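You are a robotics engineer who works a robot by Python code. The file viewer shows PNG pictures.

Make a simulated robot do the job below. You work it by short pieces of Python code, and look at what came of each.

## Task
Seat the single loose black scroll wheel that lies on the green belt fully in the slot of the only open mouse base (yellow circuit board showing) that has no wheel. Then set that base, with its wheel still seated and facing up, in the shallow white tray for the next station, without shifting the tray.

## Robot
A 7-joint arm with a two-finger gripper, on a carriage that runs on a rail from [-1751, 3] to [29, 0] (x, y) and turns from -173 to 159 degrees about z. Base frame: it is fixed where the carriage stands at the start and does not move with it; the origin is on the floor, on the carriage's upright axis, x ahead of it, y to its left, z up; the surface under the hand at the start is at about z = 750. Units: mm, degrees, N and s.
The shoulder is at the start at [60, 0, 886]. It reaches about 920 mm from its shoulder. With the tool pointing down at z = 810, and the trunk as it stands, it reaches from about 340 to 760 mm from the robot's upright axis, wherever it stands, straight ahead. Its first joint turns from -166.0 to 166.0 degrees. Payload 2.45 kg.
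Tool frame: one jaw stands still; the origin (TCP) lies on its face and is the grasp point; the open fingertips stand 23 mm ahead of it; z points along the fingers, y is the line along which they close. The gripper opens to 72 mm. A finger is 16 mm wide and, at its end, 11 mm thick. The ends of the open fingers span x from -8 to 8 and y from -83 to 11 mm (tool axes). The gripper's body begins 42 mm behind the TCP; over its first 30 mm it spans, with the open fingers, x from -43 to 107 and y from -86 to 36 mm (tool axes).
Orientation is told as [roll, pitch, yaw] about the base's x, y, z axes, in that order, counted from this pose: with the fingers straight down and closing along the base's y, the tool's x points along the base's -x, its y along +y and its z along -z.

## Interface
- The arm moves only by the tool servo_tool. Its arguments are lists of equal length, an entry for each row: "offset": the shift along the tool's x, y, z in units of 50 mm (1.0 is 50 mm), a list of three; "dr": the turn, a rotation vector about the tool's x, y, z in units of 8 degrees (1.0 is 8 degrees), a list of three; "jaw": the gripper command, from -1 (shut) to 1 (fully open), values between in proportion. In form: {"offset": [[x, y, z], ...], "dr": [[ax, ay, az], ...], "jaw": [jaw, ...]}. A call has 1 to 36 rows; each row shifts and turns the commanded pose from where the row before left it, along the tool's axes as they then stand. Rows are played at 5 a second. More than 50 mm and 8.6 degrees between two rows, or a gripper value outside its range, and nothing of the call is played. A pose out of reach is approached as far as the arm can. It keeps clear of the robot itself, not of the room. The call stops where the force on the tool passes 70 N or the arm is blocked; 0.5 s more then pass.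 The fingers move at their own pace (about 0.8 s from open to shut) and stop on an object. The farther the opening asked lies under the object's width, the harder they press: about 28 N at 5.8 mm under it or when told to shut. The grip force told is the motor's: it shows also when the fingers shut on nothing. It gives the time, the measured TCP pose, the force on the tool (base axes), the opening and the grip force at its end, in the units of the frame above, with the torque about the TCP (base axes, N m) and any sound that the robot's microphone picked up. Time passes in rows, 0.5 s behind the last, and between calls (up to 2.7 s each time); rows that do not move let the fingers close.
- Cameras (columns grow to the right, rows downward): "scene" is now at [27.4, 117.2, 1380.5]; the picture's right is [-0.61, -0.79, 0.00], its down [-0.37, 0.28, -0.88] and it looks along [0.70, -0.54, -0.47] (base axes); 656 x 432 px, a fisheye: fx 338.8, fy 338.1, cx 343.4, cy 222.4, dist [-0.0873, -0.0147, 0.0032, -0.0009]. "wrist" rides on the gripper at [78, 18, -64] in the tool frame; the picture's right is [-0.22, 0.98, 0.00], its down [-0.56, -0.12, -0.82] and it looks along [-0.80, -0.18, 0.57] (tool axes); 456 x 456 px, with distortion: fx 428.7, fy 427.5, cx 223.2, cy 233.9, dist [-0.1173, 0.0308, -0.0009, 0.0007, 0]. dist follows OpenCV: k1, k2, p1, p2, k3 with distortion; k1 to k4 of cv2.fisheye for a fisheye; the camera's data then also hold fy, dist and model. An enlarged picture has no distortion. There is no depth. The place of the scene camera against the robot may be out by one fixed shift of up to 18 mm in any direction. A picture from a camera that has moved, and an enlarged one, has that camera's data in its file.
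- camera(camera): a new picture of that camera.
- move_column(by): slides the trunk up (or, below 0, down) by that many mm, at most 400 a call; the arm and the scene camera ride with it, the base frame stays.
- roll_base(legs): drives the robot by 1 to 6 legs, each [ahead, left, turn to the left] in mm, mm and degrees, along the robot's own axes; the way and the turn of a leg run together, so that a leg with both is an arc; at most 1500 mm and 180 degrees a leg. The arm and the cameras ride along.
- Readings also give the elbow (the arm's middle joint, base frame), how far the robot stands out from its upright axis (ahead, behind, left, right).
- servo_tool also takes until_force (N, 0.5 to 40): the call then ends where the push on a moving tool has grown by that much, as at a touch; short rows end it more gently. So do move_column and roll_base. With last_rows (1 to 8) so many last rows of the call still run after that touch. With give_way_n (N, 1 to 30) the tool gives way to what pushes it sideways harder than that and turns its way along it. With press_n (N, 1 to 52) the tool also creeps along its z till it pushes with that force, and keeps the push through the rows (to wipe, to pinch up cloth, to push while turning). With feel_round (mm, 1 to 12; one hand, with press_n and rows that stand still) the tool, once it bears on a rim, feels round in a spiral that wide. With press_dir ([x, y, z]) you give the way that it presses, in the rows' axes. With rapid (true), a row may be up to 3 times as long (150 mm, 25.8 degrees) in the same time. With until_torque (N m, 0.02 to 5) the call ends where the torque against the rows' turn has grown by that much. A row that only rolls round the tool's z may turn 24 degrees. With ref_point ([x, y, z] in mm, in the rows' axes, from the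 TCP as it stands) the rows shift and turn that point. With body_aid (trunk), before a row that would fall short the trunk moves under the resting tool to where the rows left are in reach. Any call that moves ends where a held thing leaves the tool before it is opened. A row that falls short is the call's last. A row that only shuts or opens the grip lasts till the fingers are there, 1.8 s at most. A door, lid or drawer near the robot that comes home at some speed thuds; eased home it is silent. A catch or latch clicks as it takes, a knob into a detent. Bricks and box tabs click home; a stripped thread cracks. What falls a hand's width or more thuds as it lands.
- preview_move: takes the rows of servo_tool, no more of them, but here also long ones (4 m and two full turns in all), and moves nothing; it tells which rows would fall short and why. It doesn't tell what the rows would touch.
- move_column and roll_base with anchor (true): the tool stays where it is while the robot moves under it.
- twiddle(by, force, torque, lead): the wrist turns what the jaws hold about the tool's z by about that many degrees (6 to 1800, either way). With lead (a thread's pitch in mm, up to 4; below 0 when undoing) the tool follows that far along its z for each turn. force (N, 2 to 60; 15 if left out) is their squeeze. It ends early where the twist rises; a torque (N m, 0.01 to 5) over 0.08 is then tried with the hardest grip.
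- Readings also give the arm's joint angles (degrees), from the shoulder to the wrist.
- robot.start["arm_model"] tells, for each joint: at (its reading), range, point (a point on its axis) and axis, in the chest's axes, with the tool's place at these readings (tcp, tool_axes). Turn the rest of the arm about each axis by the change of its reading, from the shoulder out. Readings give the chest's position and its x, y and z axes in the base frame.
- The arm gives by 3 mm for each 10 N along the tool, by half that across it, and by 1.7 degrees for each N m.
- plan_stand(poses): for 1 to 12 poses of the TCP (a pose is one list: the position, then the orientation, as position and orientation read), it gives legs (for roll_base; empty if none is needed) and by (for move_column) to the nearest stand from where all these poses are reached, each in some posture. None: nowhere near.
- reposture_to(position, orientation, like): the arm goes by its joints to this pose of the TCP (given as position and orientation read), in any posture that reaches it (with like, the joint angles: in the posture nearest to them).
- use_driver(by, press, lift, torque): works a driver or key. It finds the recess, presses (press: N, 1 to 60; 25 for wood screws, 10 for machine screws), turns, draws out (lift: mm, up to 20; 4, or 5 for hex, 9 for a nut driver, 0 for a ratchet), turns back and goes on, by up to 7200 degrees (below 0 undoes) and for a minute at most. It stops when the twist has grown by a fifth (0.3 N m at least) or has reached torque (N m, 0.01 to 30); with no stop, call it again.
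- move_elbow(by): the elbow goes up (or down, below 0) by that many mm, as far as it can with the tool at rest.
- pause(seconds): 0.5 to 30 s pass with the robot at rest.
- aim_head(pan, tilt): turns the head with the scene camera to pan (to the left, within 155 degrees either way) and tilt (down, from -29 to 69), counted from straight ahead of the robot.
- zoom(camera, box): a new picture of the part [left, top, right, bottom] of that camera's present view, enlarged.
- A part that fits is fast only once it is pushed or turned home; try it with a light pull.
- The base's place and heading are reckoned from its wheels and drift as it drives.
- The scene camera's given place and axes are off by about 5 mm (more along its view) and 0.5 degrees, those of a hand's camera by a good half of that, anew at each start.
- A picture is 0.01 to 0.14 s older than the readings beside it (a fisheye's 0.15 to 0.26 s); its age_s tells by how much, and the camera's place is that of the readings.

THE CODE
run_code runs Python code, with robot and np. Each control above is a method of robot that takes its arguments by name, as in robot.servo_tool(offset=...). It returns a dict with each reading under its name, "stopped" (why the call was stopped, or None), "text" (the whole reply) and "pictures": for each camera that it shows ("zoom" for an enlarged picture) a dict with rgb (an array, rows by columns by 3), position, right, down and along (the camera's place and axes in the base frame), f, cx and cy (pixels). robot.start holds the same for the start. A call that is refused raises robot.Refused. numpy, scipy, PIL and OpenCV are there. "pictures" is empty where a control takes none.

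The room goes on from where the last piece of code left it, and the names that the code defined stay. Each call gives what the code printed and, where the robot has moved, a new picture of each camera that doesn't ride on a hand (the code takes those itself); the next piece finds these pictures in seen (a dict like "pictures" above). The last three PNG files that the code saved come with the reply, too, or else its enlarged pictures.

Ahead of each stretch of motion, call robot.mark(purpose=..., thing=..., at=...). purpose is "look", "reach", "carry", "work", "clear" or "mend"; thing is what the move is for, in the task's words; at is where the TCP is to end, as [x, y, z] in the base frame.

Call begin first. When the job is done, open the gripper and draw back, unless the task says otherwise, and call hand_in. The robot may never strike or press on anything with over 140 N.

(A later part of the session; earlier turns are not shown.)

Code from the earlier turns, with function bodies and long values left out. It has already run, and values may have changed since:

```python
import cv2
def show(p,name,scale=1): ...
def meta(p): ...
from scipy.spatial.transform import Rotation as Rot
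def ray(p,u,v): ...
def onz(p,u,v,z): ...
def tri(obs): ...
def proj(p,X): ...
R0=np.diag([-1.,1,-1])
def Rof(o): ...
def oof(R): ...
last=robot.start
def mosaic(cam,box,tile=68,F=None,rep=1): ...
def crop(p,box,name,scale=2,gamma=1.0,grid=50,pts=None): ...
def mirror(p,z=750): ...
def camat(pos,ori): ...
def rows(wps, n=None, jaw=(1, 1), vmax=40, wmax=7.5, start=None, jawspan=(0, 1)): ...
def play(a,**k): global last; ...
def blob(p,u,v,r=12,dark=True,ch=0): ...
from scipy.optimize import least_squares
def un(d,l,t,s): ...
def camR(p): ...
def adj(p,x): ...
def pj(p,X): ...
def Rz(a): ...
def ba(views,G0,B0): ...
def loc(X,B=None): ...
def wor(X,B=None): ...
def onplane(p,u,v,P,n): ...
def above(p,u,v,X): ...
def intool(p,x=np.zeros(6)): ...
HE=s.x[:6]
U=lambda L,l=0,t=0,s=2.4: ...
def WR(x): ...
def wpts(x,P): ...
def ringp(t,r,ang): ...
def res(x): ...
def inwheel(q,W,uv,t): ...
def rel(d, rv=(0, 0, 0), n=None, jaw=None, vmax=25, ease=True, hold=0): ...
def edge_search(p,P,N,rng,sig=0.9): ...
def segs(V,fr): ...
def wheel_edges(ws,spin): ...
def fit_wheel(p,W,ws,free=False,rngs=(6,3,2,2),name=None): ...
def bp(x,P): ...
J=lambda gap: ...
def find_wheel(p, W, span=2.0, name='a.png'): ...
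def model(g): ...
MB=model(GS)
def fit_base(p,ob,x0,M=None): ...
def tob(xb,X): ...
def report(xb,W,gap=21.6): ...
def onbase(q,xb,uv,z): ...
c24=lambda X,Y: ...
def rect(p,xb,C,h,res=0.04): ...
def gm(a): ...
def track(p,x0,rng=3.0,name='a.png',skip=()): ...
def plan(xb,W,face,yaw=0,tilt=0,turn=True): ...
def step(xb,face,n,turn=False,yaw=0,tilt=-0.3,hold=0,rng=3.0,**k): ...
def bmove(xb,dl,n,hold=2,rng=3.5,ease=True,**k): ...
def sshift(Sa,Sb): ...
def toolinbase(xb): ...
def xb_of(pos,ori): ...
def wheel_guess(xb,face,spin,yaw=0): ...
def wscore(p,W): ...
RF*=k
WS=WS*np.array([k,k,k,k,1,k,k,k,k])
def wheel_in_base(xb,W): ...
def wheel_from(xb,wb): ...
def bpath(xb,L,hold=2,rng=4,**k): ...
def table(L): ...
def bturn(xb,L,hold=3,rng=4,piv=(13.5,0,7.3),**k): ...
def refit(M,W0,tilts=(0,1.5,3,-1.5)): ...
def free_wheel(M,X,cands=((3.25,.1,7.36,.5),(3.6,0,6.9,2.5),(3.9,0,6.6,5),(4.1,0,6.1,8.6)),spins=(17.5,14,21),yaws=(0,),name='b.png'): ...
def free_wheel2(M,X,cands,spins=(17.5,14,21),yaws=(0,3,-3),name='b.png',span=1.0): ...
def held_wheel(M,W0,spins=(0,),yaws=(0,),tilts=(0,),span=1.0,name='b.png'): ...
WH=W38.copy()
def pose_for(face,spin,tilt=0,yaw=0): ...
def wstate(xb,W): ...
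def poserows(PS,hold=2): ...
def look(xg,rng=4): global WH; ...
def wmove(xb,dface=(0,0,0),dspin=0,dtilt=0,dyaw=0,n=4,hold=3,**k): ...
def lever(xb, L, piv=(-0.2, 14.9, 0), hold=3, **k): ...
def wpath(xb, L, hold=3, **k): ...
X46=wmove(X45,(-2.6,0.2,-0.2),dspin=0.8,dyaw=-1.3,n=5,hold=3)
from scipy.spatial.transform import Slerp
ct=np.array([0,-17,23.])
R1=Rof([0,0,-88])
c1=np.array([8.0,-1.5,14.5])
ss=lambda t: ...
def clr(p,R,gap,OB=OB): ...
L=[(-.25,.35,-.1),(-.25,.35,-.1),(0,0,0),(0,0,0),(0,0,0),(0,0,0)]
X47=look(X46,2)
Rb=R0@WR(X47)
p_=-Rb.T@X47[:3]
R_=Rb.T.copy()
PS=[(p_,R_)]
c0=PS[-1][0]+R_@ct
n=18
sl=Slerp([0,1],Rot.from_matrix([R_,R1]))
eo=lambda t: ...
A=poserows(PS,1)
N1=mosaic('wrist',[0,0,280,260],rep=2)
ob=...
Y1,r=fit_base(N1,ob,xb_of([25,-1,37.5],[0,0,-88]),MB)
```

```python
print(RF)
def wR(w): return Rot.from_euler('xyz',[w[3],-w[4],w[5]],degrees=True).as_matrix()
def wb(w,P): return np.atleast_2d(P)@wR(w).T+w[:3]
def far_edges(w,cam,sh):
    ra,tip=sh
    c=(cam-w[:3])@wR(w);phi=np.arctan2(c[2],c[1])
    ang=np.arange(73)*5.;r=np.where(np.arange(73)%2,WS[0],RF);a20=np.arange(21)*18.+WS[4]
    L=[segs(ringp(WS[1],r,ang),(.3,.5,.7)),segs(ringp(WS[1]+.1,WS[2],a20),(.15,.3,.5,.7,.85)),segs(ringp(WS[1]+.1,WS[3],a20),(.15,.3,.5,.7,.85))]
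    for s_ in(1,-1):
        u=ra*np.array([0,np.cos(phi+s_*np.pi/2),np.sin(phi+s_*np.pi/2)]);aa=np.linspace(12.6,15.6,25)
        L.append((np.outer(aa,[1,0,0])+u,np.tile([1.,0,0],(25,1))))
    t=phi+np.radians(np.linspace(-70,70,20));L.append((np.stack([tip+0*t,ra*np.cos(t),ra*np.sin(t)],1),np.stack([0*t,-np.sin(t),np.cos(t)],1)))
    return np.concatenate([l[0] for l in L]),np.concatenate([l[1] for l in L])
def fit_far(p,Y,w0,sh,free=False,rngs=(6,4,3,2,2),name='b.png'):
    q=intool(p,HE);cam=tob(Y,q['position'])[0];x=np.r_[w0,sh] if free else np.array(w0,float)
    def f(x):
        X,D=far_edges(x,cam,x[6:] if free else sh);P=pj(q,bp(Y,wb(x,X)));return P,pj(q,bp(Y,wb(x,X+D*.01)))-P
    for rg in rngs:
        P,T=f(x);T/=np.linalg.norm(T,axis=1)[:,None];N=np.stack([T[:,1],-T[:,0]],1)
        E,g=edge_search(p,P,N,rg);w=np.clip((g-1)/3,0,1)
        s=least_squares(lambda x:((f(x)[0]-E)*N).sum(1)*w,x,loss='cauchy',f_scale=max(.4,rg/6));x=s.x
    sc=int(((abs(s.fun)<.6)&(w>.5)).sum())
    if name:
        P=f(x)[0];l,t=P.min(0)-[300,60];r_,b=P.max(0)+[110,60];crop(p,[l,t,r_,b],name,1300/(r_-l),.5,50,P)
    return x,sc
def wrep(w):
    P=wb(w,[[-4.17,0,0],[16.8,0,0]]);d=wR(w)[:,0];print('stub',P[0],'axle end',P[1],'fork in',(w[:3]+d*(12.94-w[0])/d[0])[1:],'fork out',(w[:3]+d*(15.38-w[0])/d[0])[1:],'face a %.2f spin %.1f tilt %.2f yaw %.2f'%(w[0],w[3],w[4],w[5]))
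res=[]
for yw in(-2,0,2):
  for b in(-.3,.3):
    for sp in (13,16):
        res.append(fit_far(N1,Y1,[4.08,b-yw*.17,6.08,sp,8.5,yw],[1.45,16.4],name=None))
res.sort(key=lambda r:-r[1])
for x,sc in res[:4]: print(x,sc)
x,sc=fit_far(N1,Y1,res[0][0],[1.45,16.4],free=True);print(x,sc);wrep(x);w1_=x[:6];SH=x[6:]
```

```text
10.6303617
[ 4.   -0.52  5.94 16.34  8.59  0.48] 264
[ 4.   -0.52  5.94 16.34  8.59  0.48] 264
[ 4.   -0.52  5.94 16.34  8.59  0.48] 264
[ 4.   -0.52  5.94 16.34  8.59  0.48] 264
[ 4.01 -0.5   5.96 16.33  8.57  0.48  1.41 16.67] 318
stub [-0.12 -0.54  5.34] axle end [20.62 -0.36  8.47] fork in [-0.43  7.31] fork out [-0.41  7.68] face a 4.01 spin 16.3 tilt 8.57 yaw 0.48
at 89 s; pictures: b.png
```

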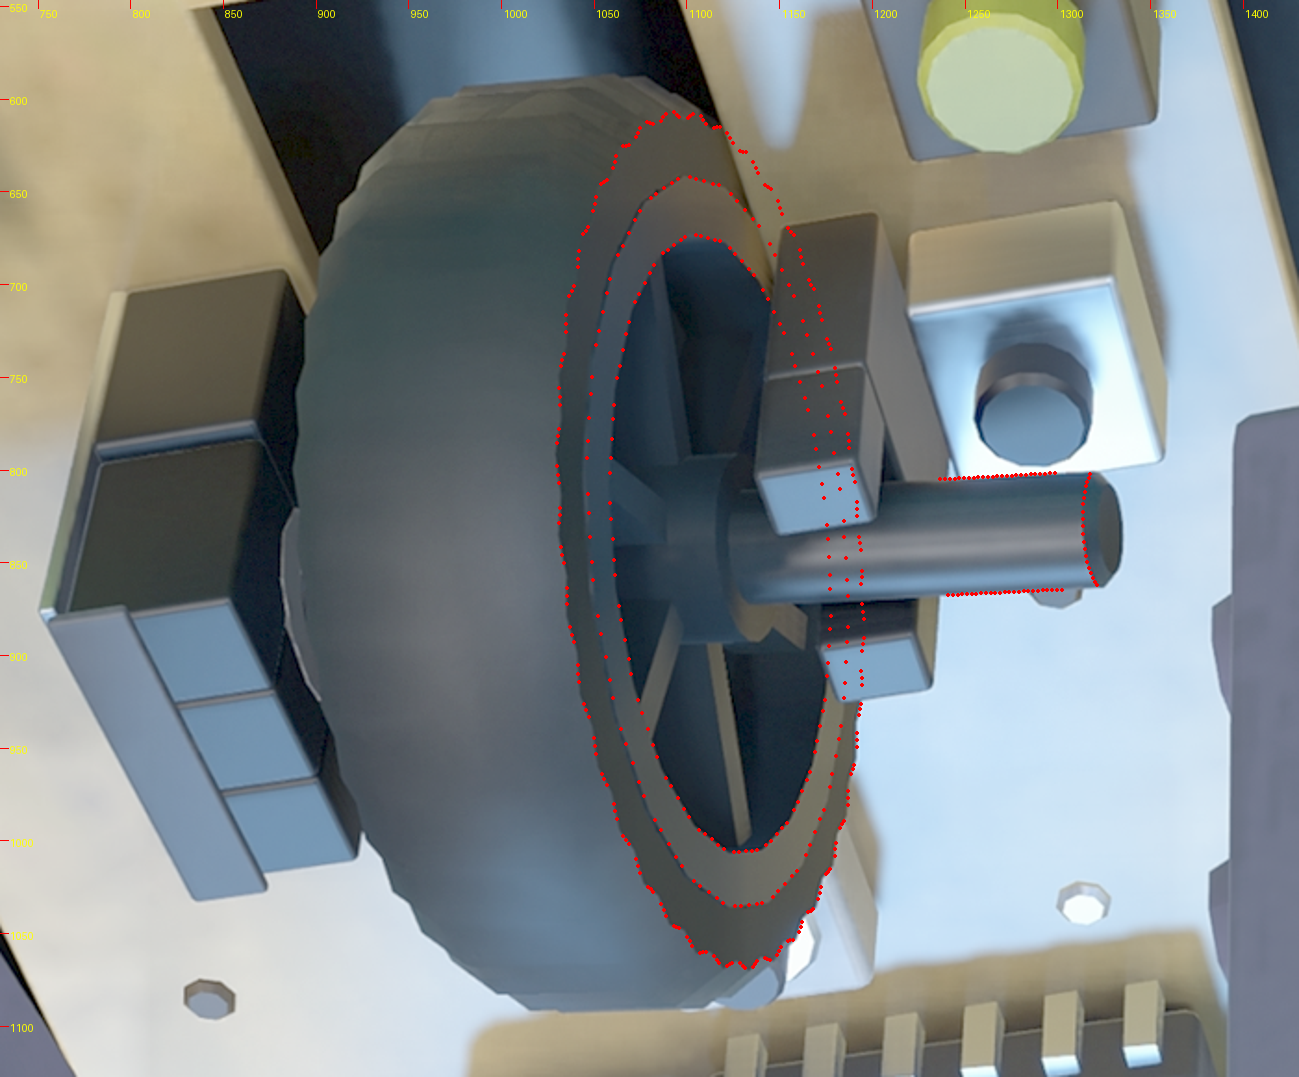

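```python
def backz(p,Y,uv,z):
    q=intool(p,HE);o,d=ray(q,*uv);A,B_=tob(Y,[o,o+d]);return A+(B_-A)*(z-A[2])/(B_[2]-A[2])
PF={k:(backz(N1,Y1,uv,z),h) for k,(uv,z,h) in dict(v1=((672,845),.12,1.3),v2=((843,1086),.12,1.3),sFE=((833,552),0,1.4),sFK=((1084,509),0,1.4),yE=((606,702),5.1,2.2),yK=((1270,594),5.1,2.2),cE=((515,556),0,1.5),cK=((1308,418),0,1.5),eT=((862,925),12.09,2.2),pF=((1170,815),9.51,1.4),chip=((1227,1199),3.66,1.6),hE=((620,440),-.6,2.6),hK=((1148,345),-.6,2.6)).items()}
print({k:v[0].round(2).tolist() for k,v in PF.items()})
def track2(p,x0,rng=3.0,skip=()):
    xb=np.array(x0,float);q=intool(p,HE);Mm={k:v[0] for k,v in PF.items()}
    for rg,keys,th in((rng,('yE','yK','hE','hK','cK','cE','eT'),.6),(.6,PF,.65),(.3,PF,.7)):
        ob={}
        for k in keys:
            if k in skip: continue
            C_,h=PF[k];T=gm(rect(N1,Y1,C_,h));I=gm(rect(p,xb,C_,h+rg));R=cv2.matchTemplate(I,T,cv2.TM_CCOEFF_NORMED)
            j,i=np.unravel_index(R.argmax(),R.shape);n=R.shape[0]
            if R.max()<th or min(i,j)==0 or max(i,j)==n-1: continue
            sub=lambda a,b,c:0.5*(a-c)/(a-2*b+c)
            d=(np.array([i+sub(*R[j,i-1:i+2]),j+sub(*R[j-1:j+2,i])])-(n-1)/2)*.04
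            ob[k]=pj(q,bp(xb,C_+[d[0],d[1],0]))[0]
        X=np.array([Mm[k] for k in ob]);uv=np.array(list(ob.values()))
        if rg==rng: xb=least_squares(lambda x:np.r_[(pj(q,bp(x,X))-uv).ravel(),(x[3:]-np.array(x0)[3:])*2],xb,loss='soft_l1',f_scale=3).x
        else: xb,r=fit_base(p,ob,xb,Mm)
    print('base',xb,{k:round(float(np.linalg.norm(e)),1) for k,e in zip(ob,r)});return xb
H2=[]
def look2(yg,wgs,rng=3,skip=()):
    p=mosaic('wrist',[45,10,250,200],rep=2);Y=track2(p,yg,rng,skip);print('tool',*toolinbase(Y),'tips',tob(Y,[[0,0,23],[0,-last['finger_gap'],23]]).round(2).tolist())
    res=sorted([fit_far(p,Y,w,SH,name=None) for w in wgs],key=lambda r:-r[1]);w,sc=fit_far(p,Y,res[0][0],SH,rngs=(3,2));print('score',sc);wrep(w)
    crop(p,[0,0,p['rgb'].shape[1],p['rgb'].shape[0]],'a.png',1,.65,100,pj(intool(p,HE),bp(Y,np.array([v[0] for v in PF.values()]+[MB[k] for k in MB if k[0] in 'pe']))))
    H2.append((p,Y,w,dict(last)));return Y,w
def goto(Y,pts,jaw,hold=2,**k):
    p,o=toolinbase(Y);A=poserows([(p,Rof(o))]+[(np.array(a,float),Rof(b)) for a,b in pts],hold);n=len(A['offset'])
    A['jaw']=[jaw]*n if np.isscalar(jaw) else list(jaw)+[jaw[-1]]*(n-len(jaw));return play(A,**k)
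robot.mark(purpose='reach',thing='scroll wheel axle and its socket on the mouse base',at=[438.8,-383.2,790.4])
goto(Y1,[((24.9,-.8,35.9),(-.5,0,-88.6)),((24.2,-1.05,33.7),(-.3,0,-89.3)),((23.6,-1.3,31.4),(-.1,0,-90)),((23.2,-1.45,30),(0,0,-90.4)),((23.0,-1.5,29.6),(0,0,-90.5))],J(34),hold=1)
Y2,w2_=look2(xb_of([23,-1.5,29.6],[0,0,-90.5]),[w1_])
```

```text
{'v1': [-14.03, -1.97, 0.12], 'v2': [-12.01, -20.04, 0.12], 'sFE': [0.42, 12.53, 0.0], 'sFK': [12.28, 12.52, -0.0], 'yE': [-10.69, 10.29, 5.1], 'yK': [20.47, 10.22, 5.1], 'cE': [-13.89, 15.03, 0.0], 'cK': [23.11, 14.97, 0.0], 'eT': [-0.87, 1.27, 12.09], 'pF': [14.14, 2.78, 9.51], 'chip': [8.04, -29.4, 3.66], 'hE': [-6.89, 19.21, -0.6], 'hK': [17.12, 19.16, -0.6]}
t: 90.2
position: [438.6, -383.3, 790.1]
orientation: [0.2, -0.1, -75.8]
ft_force: [1.0, 0.1, 0.1]
torque: [-0.01, -0.03, 0.03]
finger_gap: 33.8
grip_force: 0.1
joint angles: [32.9, 40.4, -18.7, 96.7, 3.2, 53.1, 2.2]
elbow: [297.4, -167.6, 1171.5]
joints allow a turn about the tool's z of: [270.0, -220.0]
trunk travel left (down, up): [-369.0, 221.0]
robot x, y, heading: [-1.2, 1.6, 0.1]
stands out: [499.0, 1962.0, 219.0, 443.0]
chest position: [-0.5, -0.2, 886.9]
chest axes: [[1.0, 0.0, 0.0], [0.0, 1.0, 0.0], [0.0, 0.0, 1.0]]
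head pan, tilt: [-37.7, 27.8]
base [  1.71 -23.45  29.76   0.13   0.08  90.5 ] {'v1': 0.3, 'v2': 0.1, 'sFE': 0.4, 'sFK': 0.3, 'yE': 0.2, 'yK': 0.5, 'cE': 0.4, 'cK': 0.5, 'eT': 0.3, 'pF': 0.1, 'hE': 0.5, 'hK': 0.2}
tool [23.39 -1.84 29.8 ] [  0.08  -0.13 -90.5 ] tips [[23.43, -1.9, 6.8], [-10.37, -1.6, 6.75]]
score 336
stub [-0.1  -0.5   5.42] axle end [20.64 -0.31  8.53] fork in [-0.38  7.38] fork out [-0.35  7.74] face a 4.02 spin 16.3 tilt 8.54 yaw 0.53
at 90 s; pictures: scene, b.png, a.png
```

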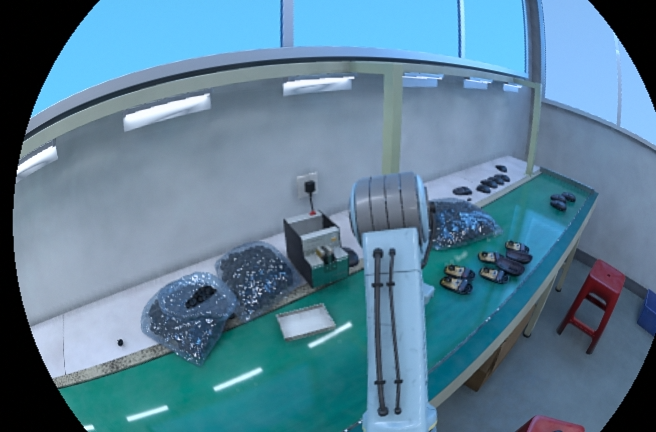

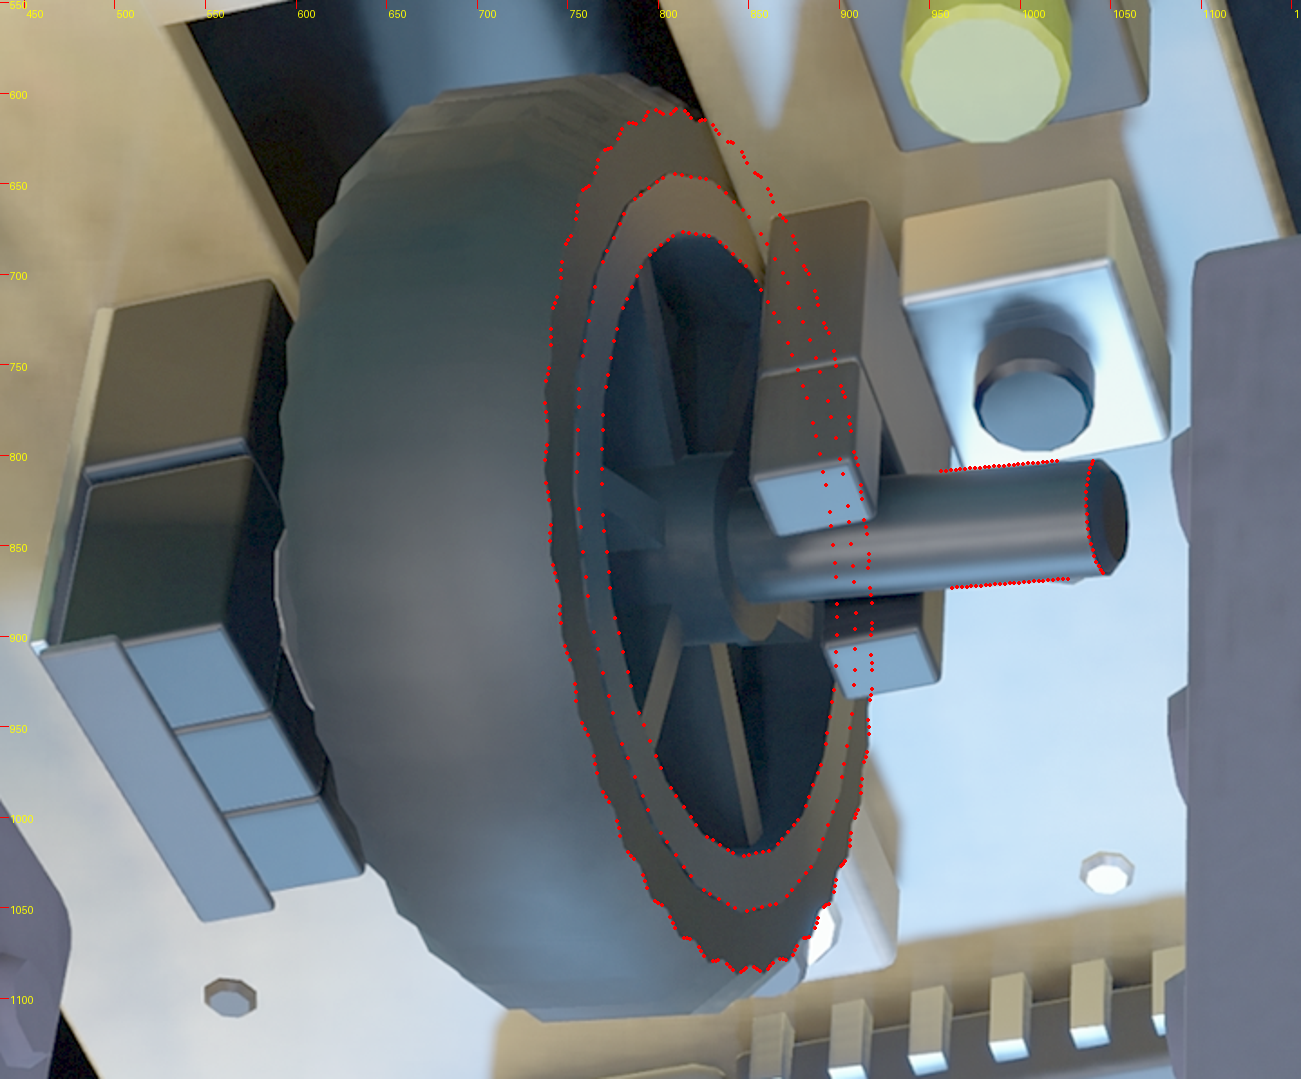

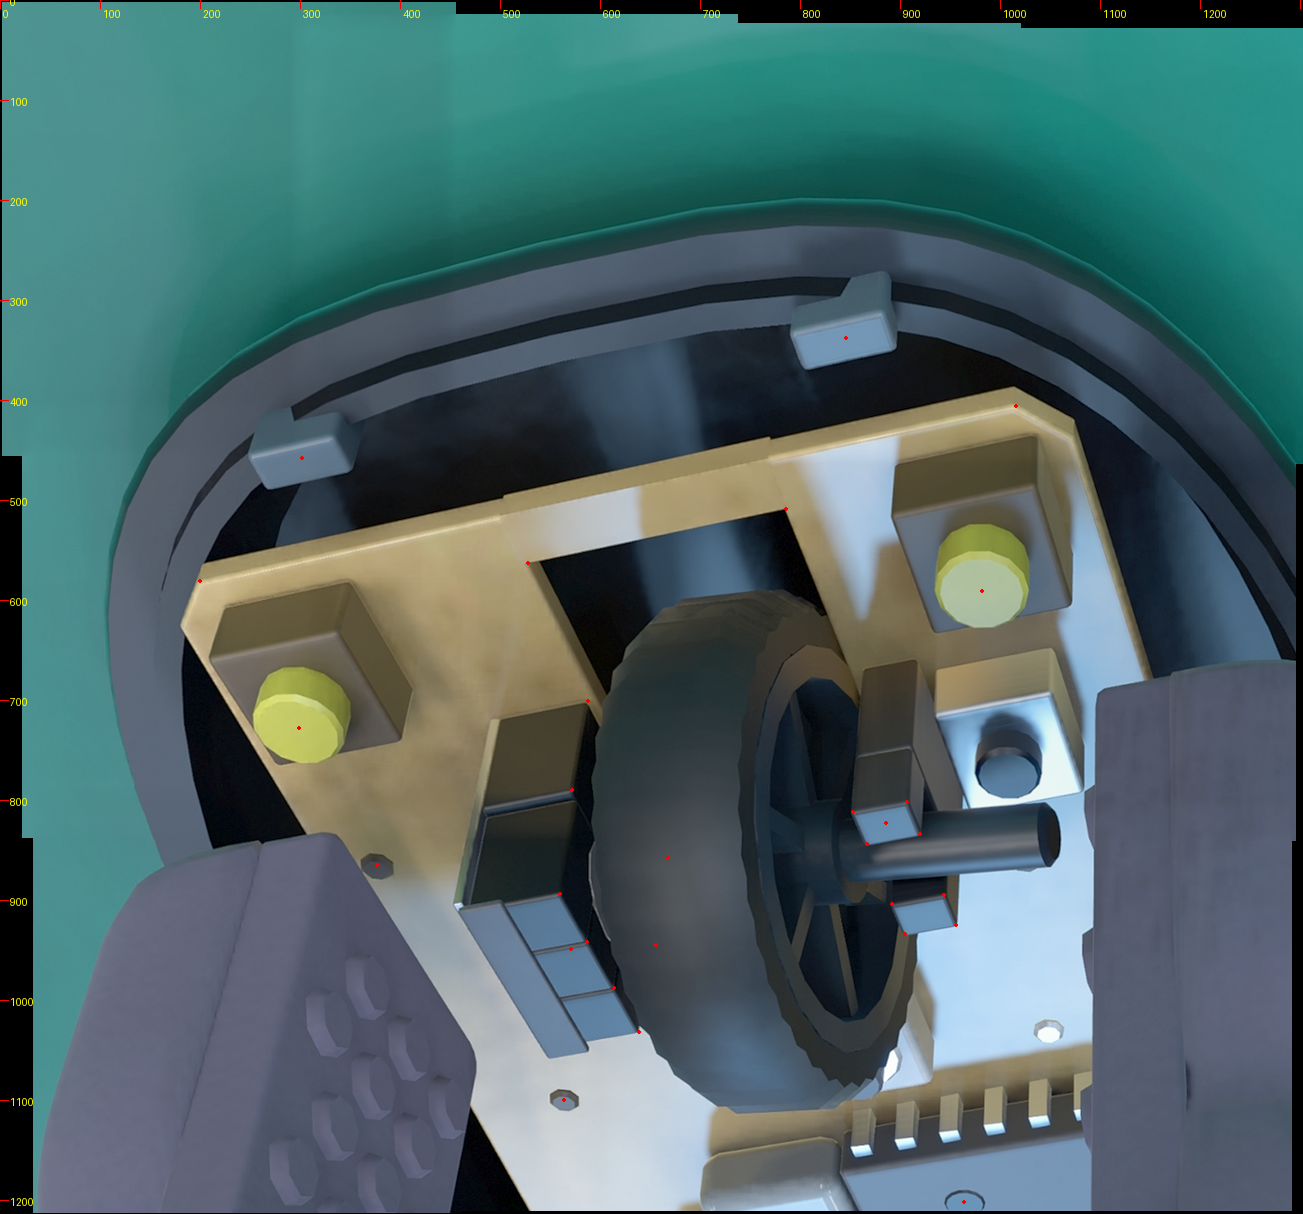

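```python
p=H2[-1][0];q=intool(p,HE)
def ony(uv,y):
    o,d=ray(q,*uv);return o+d*(y-o[1])/d[1]
for uv in((340,837),(400,930),(473,1050),(300,950),(465,1130)): print(uv,ony(uv,-33.8))
for uv in((370,985),(410,1045),(330,1022),(375,1085)): print('bump',uv,ony(uv,-33.3))
for uv in((1096,700),(1093,1000),(1085,810),(1082,950)):
    o,d=ray(q,*uv);print(uv,o+d*(8-o[0])/d[0],o+d*(5-o[0])/d[0])
```

```text
(340, 837) [  7.84 -33.8   21.94]
(400, 930) [  1.91 -33.8   22.04]
(473, 1050) [ -6.13 -33.8   21.83]
(300, 950) [  8.59 -33.8   14.16]
(465, 1130) [ -6.79 -33.8   17.22]
bump (370, 985) [  3.92 -33.3   16.46]
bump (410, 1045) [ -0.07 -33.3   16.49]
bump (330, 1022) [  6.1  -33.3   12.17]
bump (375, 1085) [  1.91 -33.3   12.28]
(1096, 700) [ 8.    0.85 21.6 ] [ 5.    0.11 25.36]
(1093, 1000) [8.   0.82 4.25] [5.   0.08 7.26]
(1085, 810) [ 8.    0.42 14.95] [ 5.   -0.33 18.42]
(1082, 950) [8.   0.36 7.02] [ 5.   -0.39 10.15]
at 90 s; pictures: none, as the robot has not moved
```

```python
robot.mark(purpose='work',thing='scroll wheel pressed home in the slot of the mouse base',at=[437.6,-383.4,788.3])
goto(Y2,[((22.9,-1.7,29.45),(0,0,-90.5)),((22.5,-1.6,29.2),(0,0,-90.5))],[J(34),J(30.5),J(30.5),J(26),J(26),J(26)],hold=4)
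Y3,w3_=look2(xb_of([21.4,-1.6,29.2],[0,0,-90]),[w2_])
```

```text
t: 91.6
position: [438.0, -384.5, 789.3]
orientation: [0.2, 0.0, -75.7]
ft_force: [-0.4, 0.5, 1.1]
mean force: [0.22, -0.03, -0.21]
torque: [0.0, 0.03, 0.01]
finger_gap: 25.6
grip_force: 0.1
joint angles: [32.9, 40.4, -18.7, 97.0, 3.3, 52.8, 2.1]
elbow: [296.2, -165.3, 1173.3]
joints allow a turn about the tool's z of: [270.0, -220.0]
trunk travel left (down, up): [-369.0, 221.0]
robot x, y, heading: [-1.2, 1.6, 0.1]
stands out: [497.0, 1962.0, 219.0, 443.0]
chest position: [-0.5, -0.2, 886.9]
chest axes: [[1.0, 0.0, 0.0], [0.0, 1.0, 0.0], [0.0, 0.0, 1.0]]
head pan, tilt: [-37.7, 27.8]
base [  1.43 -21.4   28.68   0.48  -0.14  90.05] {'sFE': 0.1, 'sFK': 0.5, 'yE': 0.2, 'yK': 0.2, 'cE': 0.1, 'cK': 0.2, 'eT': 0.1, 'pF': 0.1, 'hE': 0.2, 'hK': 0.2}
tool [21.47 -1.21 28.64] [ -0.14  -0.48 -90.05] tips [[21.42, -1.41, 5.64], [-4.18, -1.38, 5.7]]
score 328
stub [-0.13 -0.66  5.42] axle end [20.61 -0.36  8.45] fork in [-0.47  7.33] fork out [-0.44  7.69] face a 3.99 spin 18.0 tilt 8.33 yaw 0.82
at 93 s; pictures: scene, b.png, a.png
```

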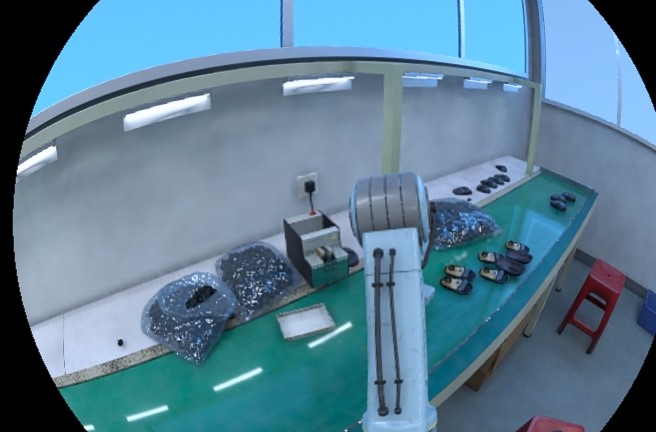

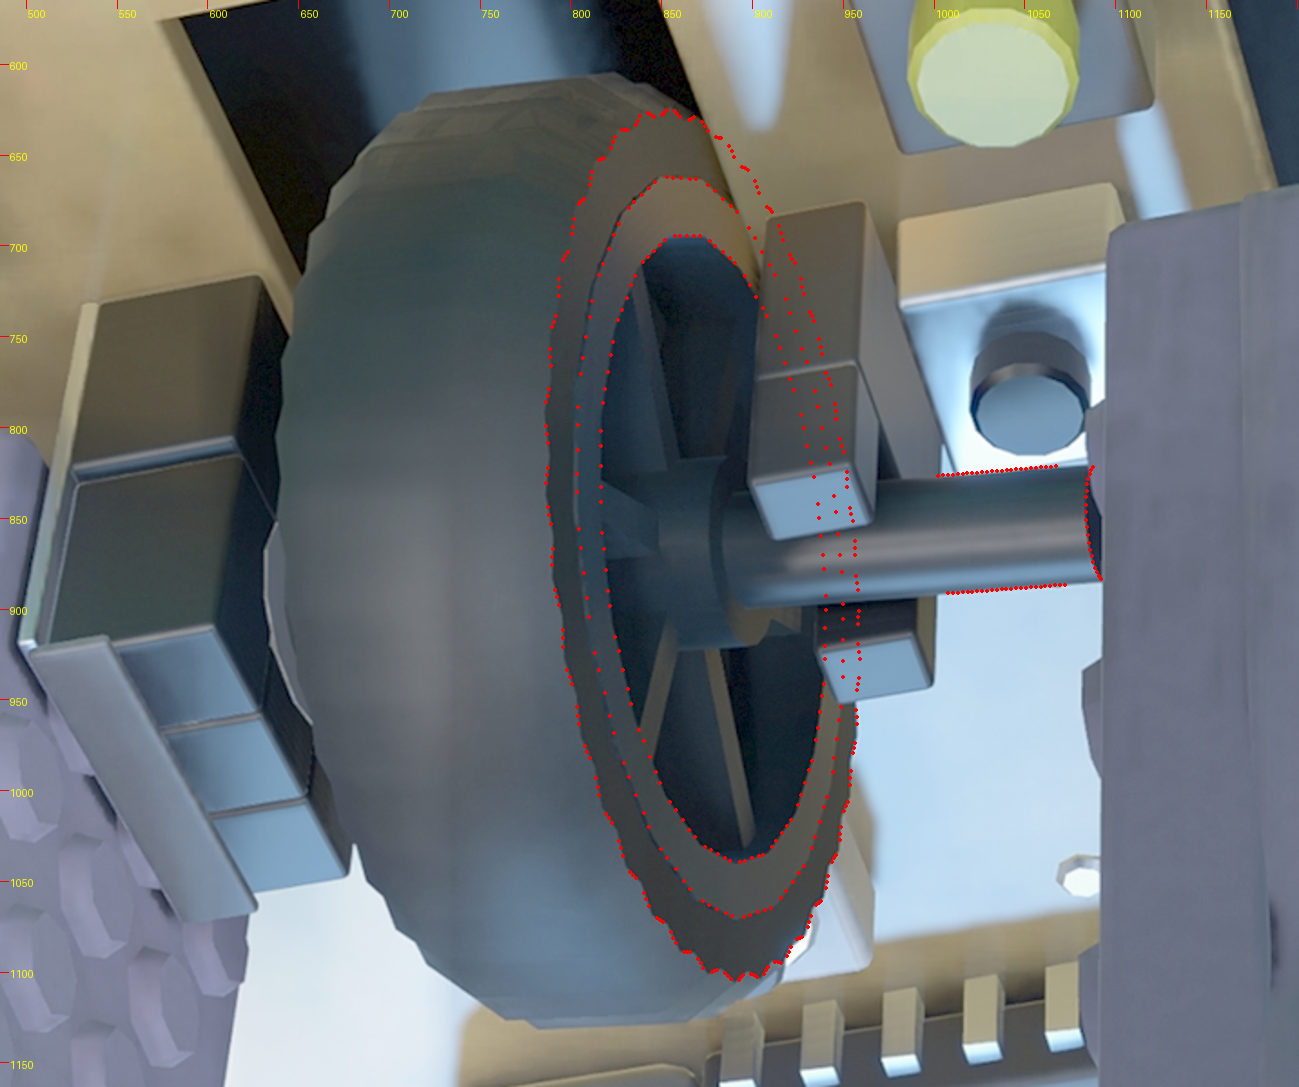

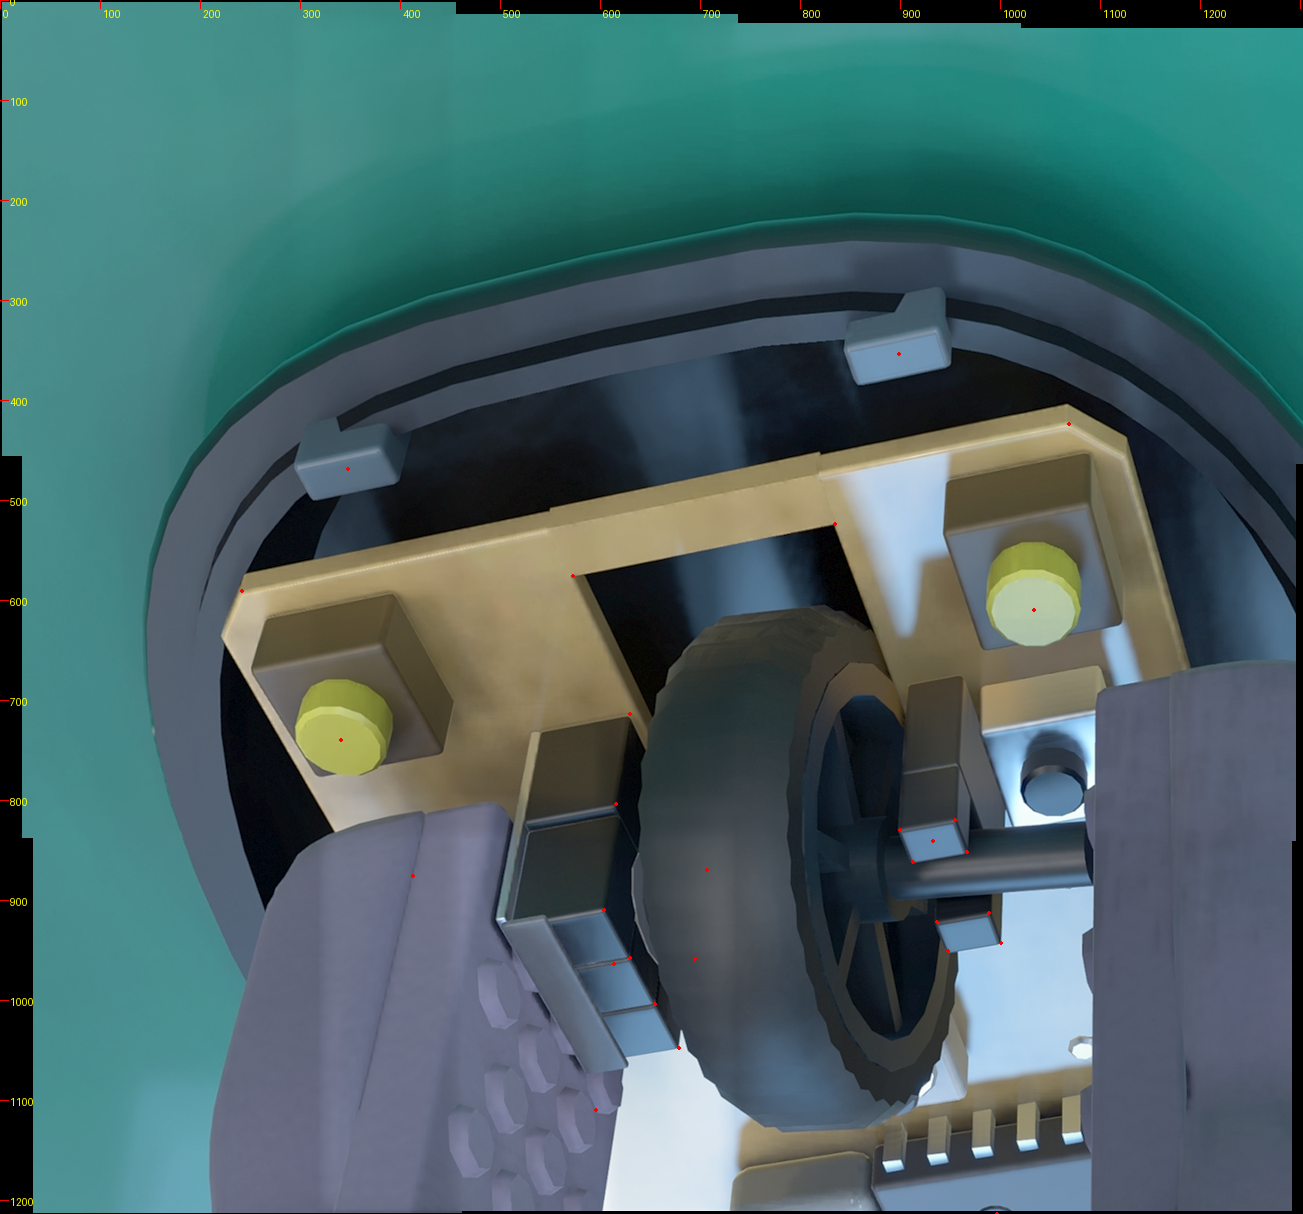

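```python
def lever2(Y,L,jaw,piv,hold=3,**k):
    p,o=toolinbase(Y);R=Rof(o);PS=[(p,R)];c=np.array(piv,float)
    for d,rv in L:
        Q_=Rot.from_rotvec(rv,degrees=True).as_matrix();p=c+Q_@(p-c)+d;R=Q_@R;c=c+d;PS.append((p,R))
    A=poserows(PS,hold);n=len(A['offset']);A['jaw']=[jaw]*n if np.isscalar(jaw) else list(jaw)+[jaw[-1]]*(n-len(jaw));play(A,**k);return p,oof(R)
Z3=(0,0,0)
pe,oe=lever2(Y3,[(Z3,Z3),(Z3,Z3),((0,0,-1.4),Z3),((0,0,-1.4),(0,.4,0)),((0,0,-.6),(0,.9,-.15)),(Z3,(0,.9,-.15)),(Z3,(0,.6,-.1))],J(22.9),(-4.3,0,10))
Y4,w4_=look2(xb_of([21.2,-1.2,27.6],oe),[w3_,[3,0,7.5,18,0,0],[3,0,7.5,18,1,-1],[1.6,0,7.5,18,0,0],[4,-.5,6.8,18,4,0]])
```

```text
t: 95.6
position: [439.1, -384.5, 787.5]
orientation: [-2.5, 0.1, -76.3]
ft_force: [-0.4, 0.1, 3.1]
mean force: [-1.09, 0.8, 3.01]
torque: [-0.01, -0.02, 0.02]
finger_gap: 24.7
grip_force: 7.5
joint angles: [31.2, 41.5, -20.4, 95.7, 0.9, 55.0, 3.9]
elbow: [305.9, -164.8, 1166.4]
joints allow a turn about the tool's z of: [270.0, -220.0]
trunk travel left (down, up): [-369.0, 221.0]
robot x, y, heading: [-1.2, 1.6, 0.1]
stands out: [507.0, 1962.0, 219.0, 441.0]
chest position: [-0.6, -0.1, 886.9]
chest axes: [[1.0, 0.0, 0.0002], [0.0, 1.0, -0.0001], [-0.0002, 0.0001, 1.0]]
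head pan, tilt: [-37.7, 27.8]
base [  1.41 -19.99  27.31   0.08  -1.93  89.87] {'sFE': 0.2, 'sFK': 0.4, 'yE': 0.1, 'yK': 0.4, 'cE': 0.2, 'cK': 0.5, 'eT': 0.2, 'pF': 0.1, 'hE': 0.1, 'hK': 0.3}
tool [20.9  -1.33 26.62] [ -1.93  -0.07 -89.87] tips [[20.13, -1.36, 3.64], [-4.56, -1.41, 4.47]]
score 302
stub [-0.25 -0.56  5.54] axle end [20.54 -0.42  8.32] fork in [-0.47  7.31] fork out [-0.46  7.63] face a 3.89 spin 18.3 tilt 7.63 yaw 0.38
at 96 s; pictures: scene, b.png, a.png
```

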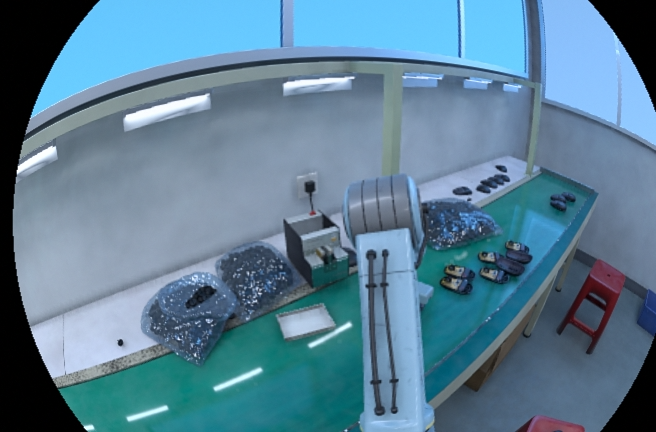

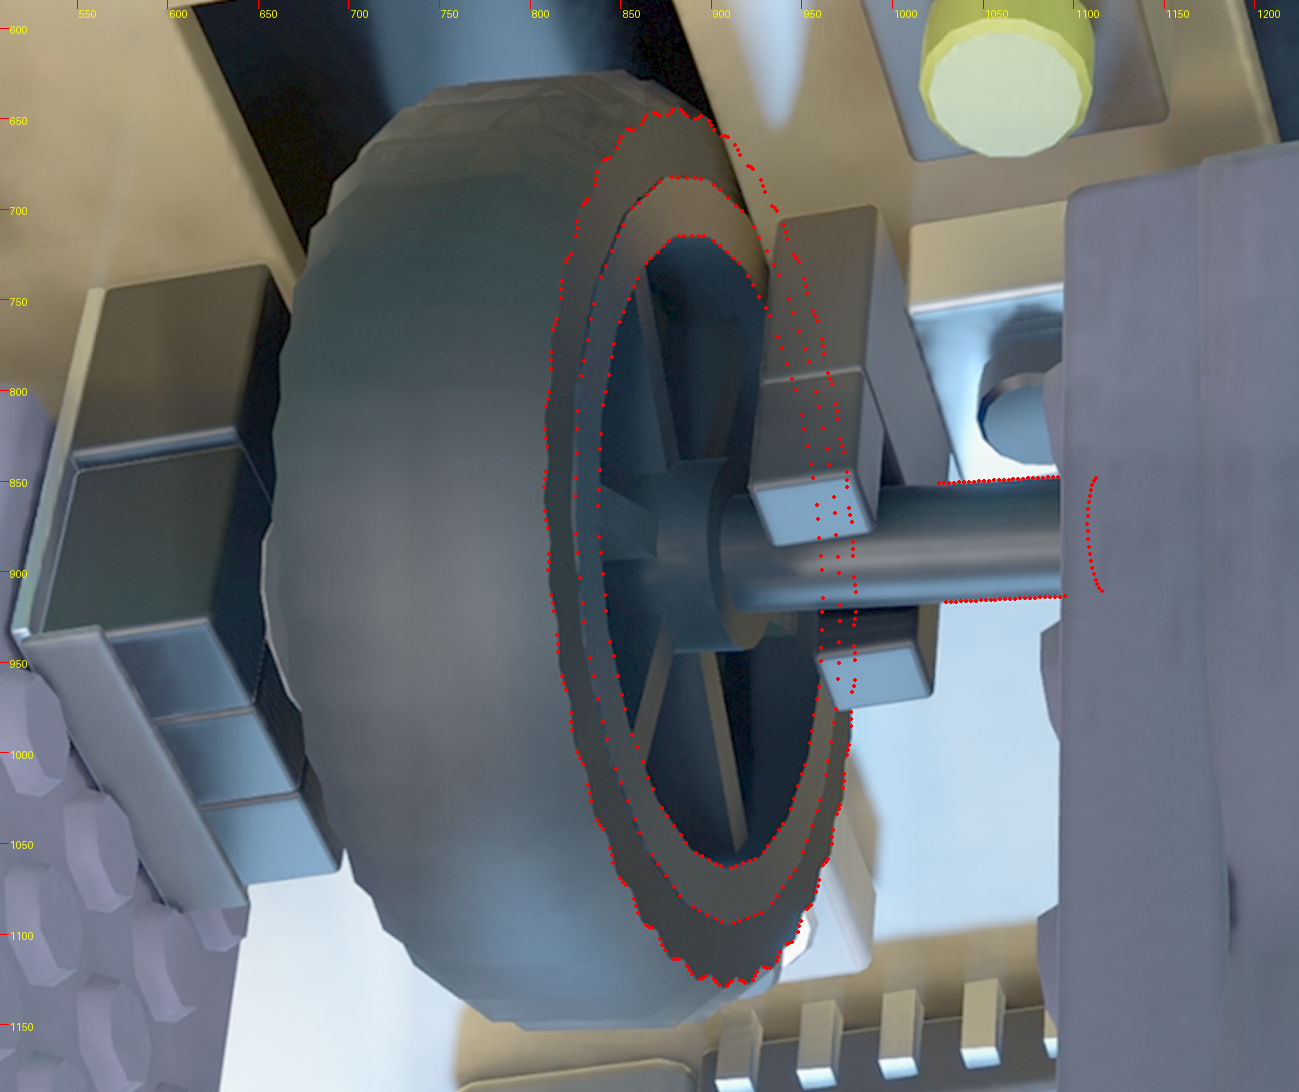

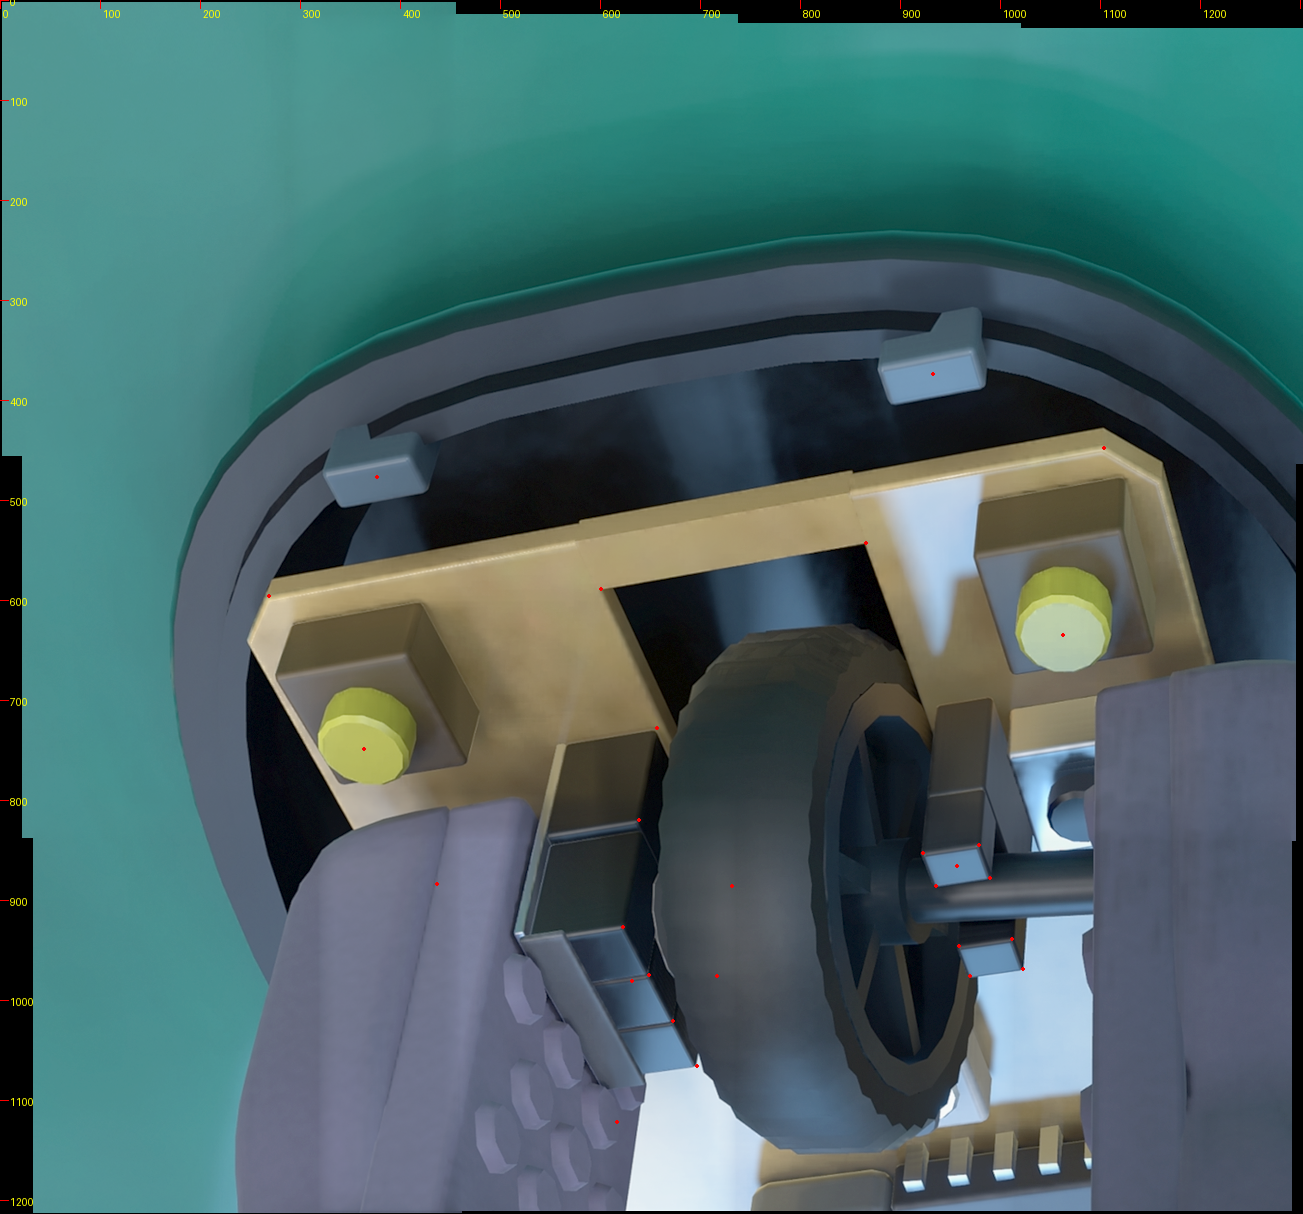

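```python
r=robot.pause(seconds=0.6);print(r['text'][:330])
Y5,w5_=look2(Y4,[w4_],rng=1)
p=H2[-1][0]
crop(p,[150,700,700,1200],'b.png',scale=2.2,gamma=.6)
crop(N1,[1350,700,1792,1300],'a.png',scale=2,gamma=.6)
```

```text
t: 96.2
position: [439.1, -384.5, 787.4]
orientation: [-2.4, 0.3, -76.3]
ft_force: [-1.0, 0.2, 2.5]
mean force: [-0.49, 0.21, 2.93]
torque: [0.02, -0.02, -0.01]
finger_gap: 24.7
grip_force: 7.7
joint angles: [31.2, 41.5, -20.4, 95.7, 0.9, 55.0, 3.9]
elbow: [305.9, -164.8, 1166.4]
trunk travel left (down, up): [-369.0, 221.0]
rob
base [  1.43 -19.98  27.28   0.08  -1.93  89.86] {'sFE': 0.2, 'sFK': 0.6, 'yE': 0.1, 'yK': 0.3, 'cE': 0.1, 'cK': 0.6, 'eT': 0.2, 'pF': 0.3, 'hE': 0.2, 'hK': 0.2}
tool [20.89 -1.35 26.59] [ -1.93  -0.07 -89.86] tips [[20.12, -1.38, 3.61], [-4.57, -1.44, 4.44]]
score 304
stub [-0.26 -0.58  5.51] axle end [20.52 -0.44  8.29] fork in [-0.49  7.28] fork out [-0.47  7.61] face a 3.87 spin 18.3 tilt 7.63 yaw 0.39
at 96 s; pictures: scene, b.png, a.png
```

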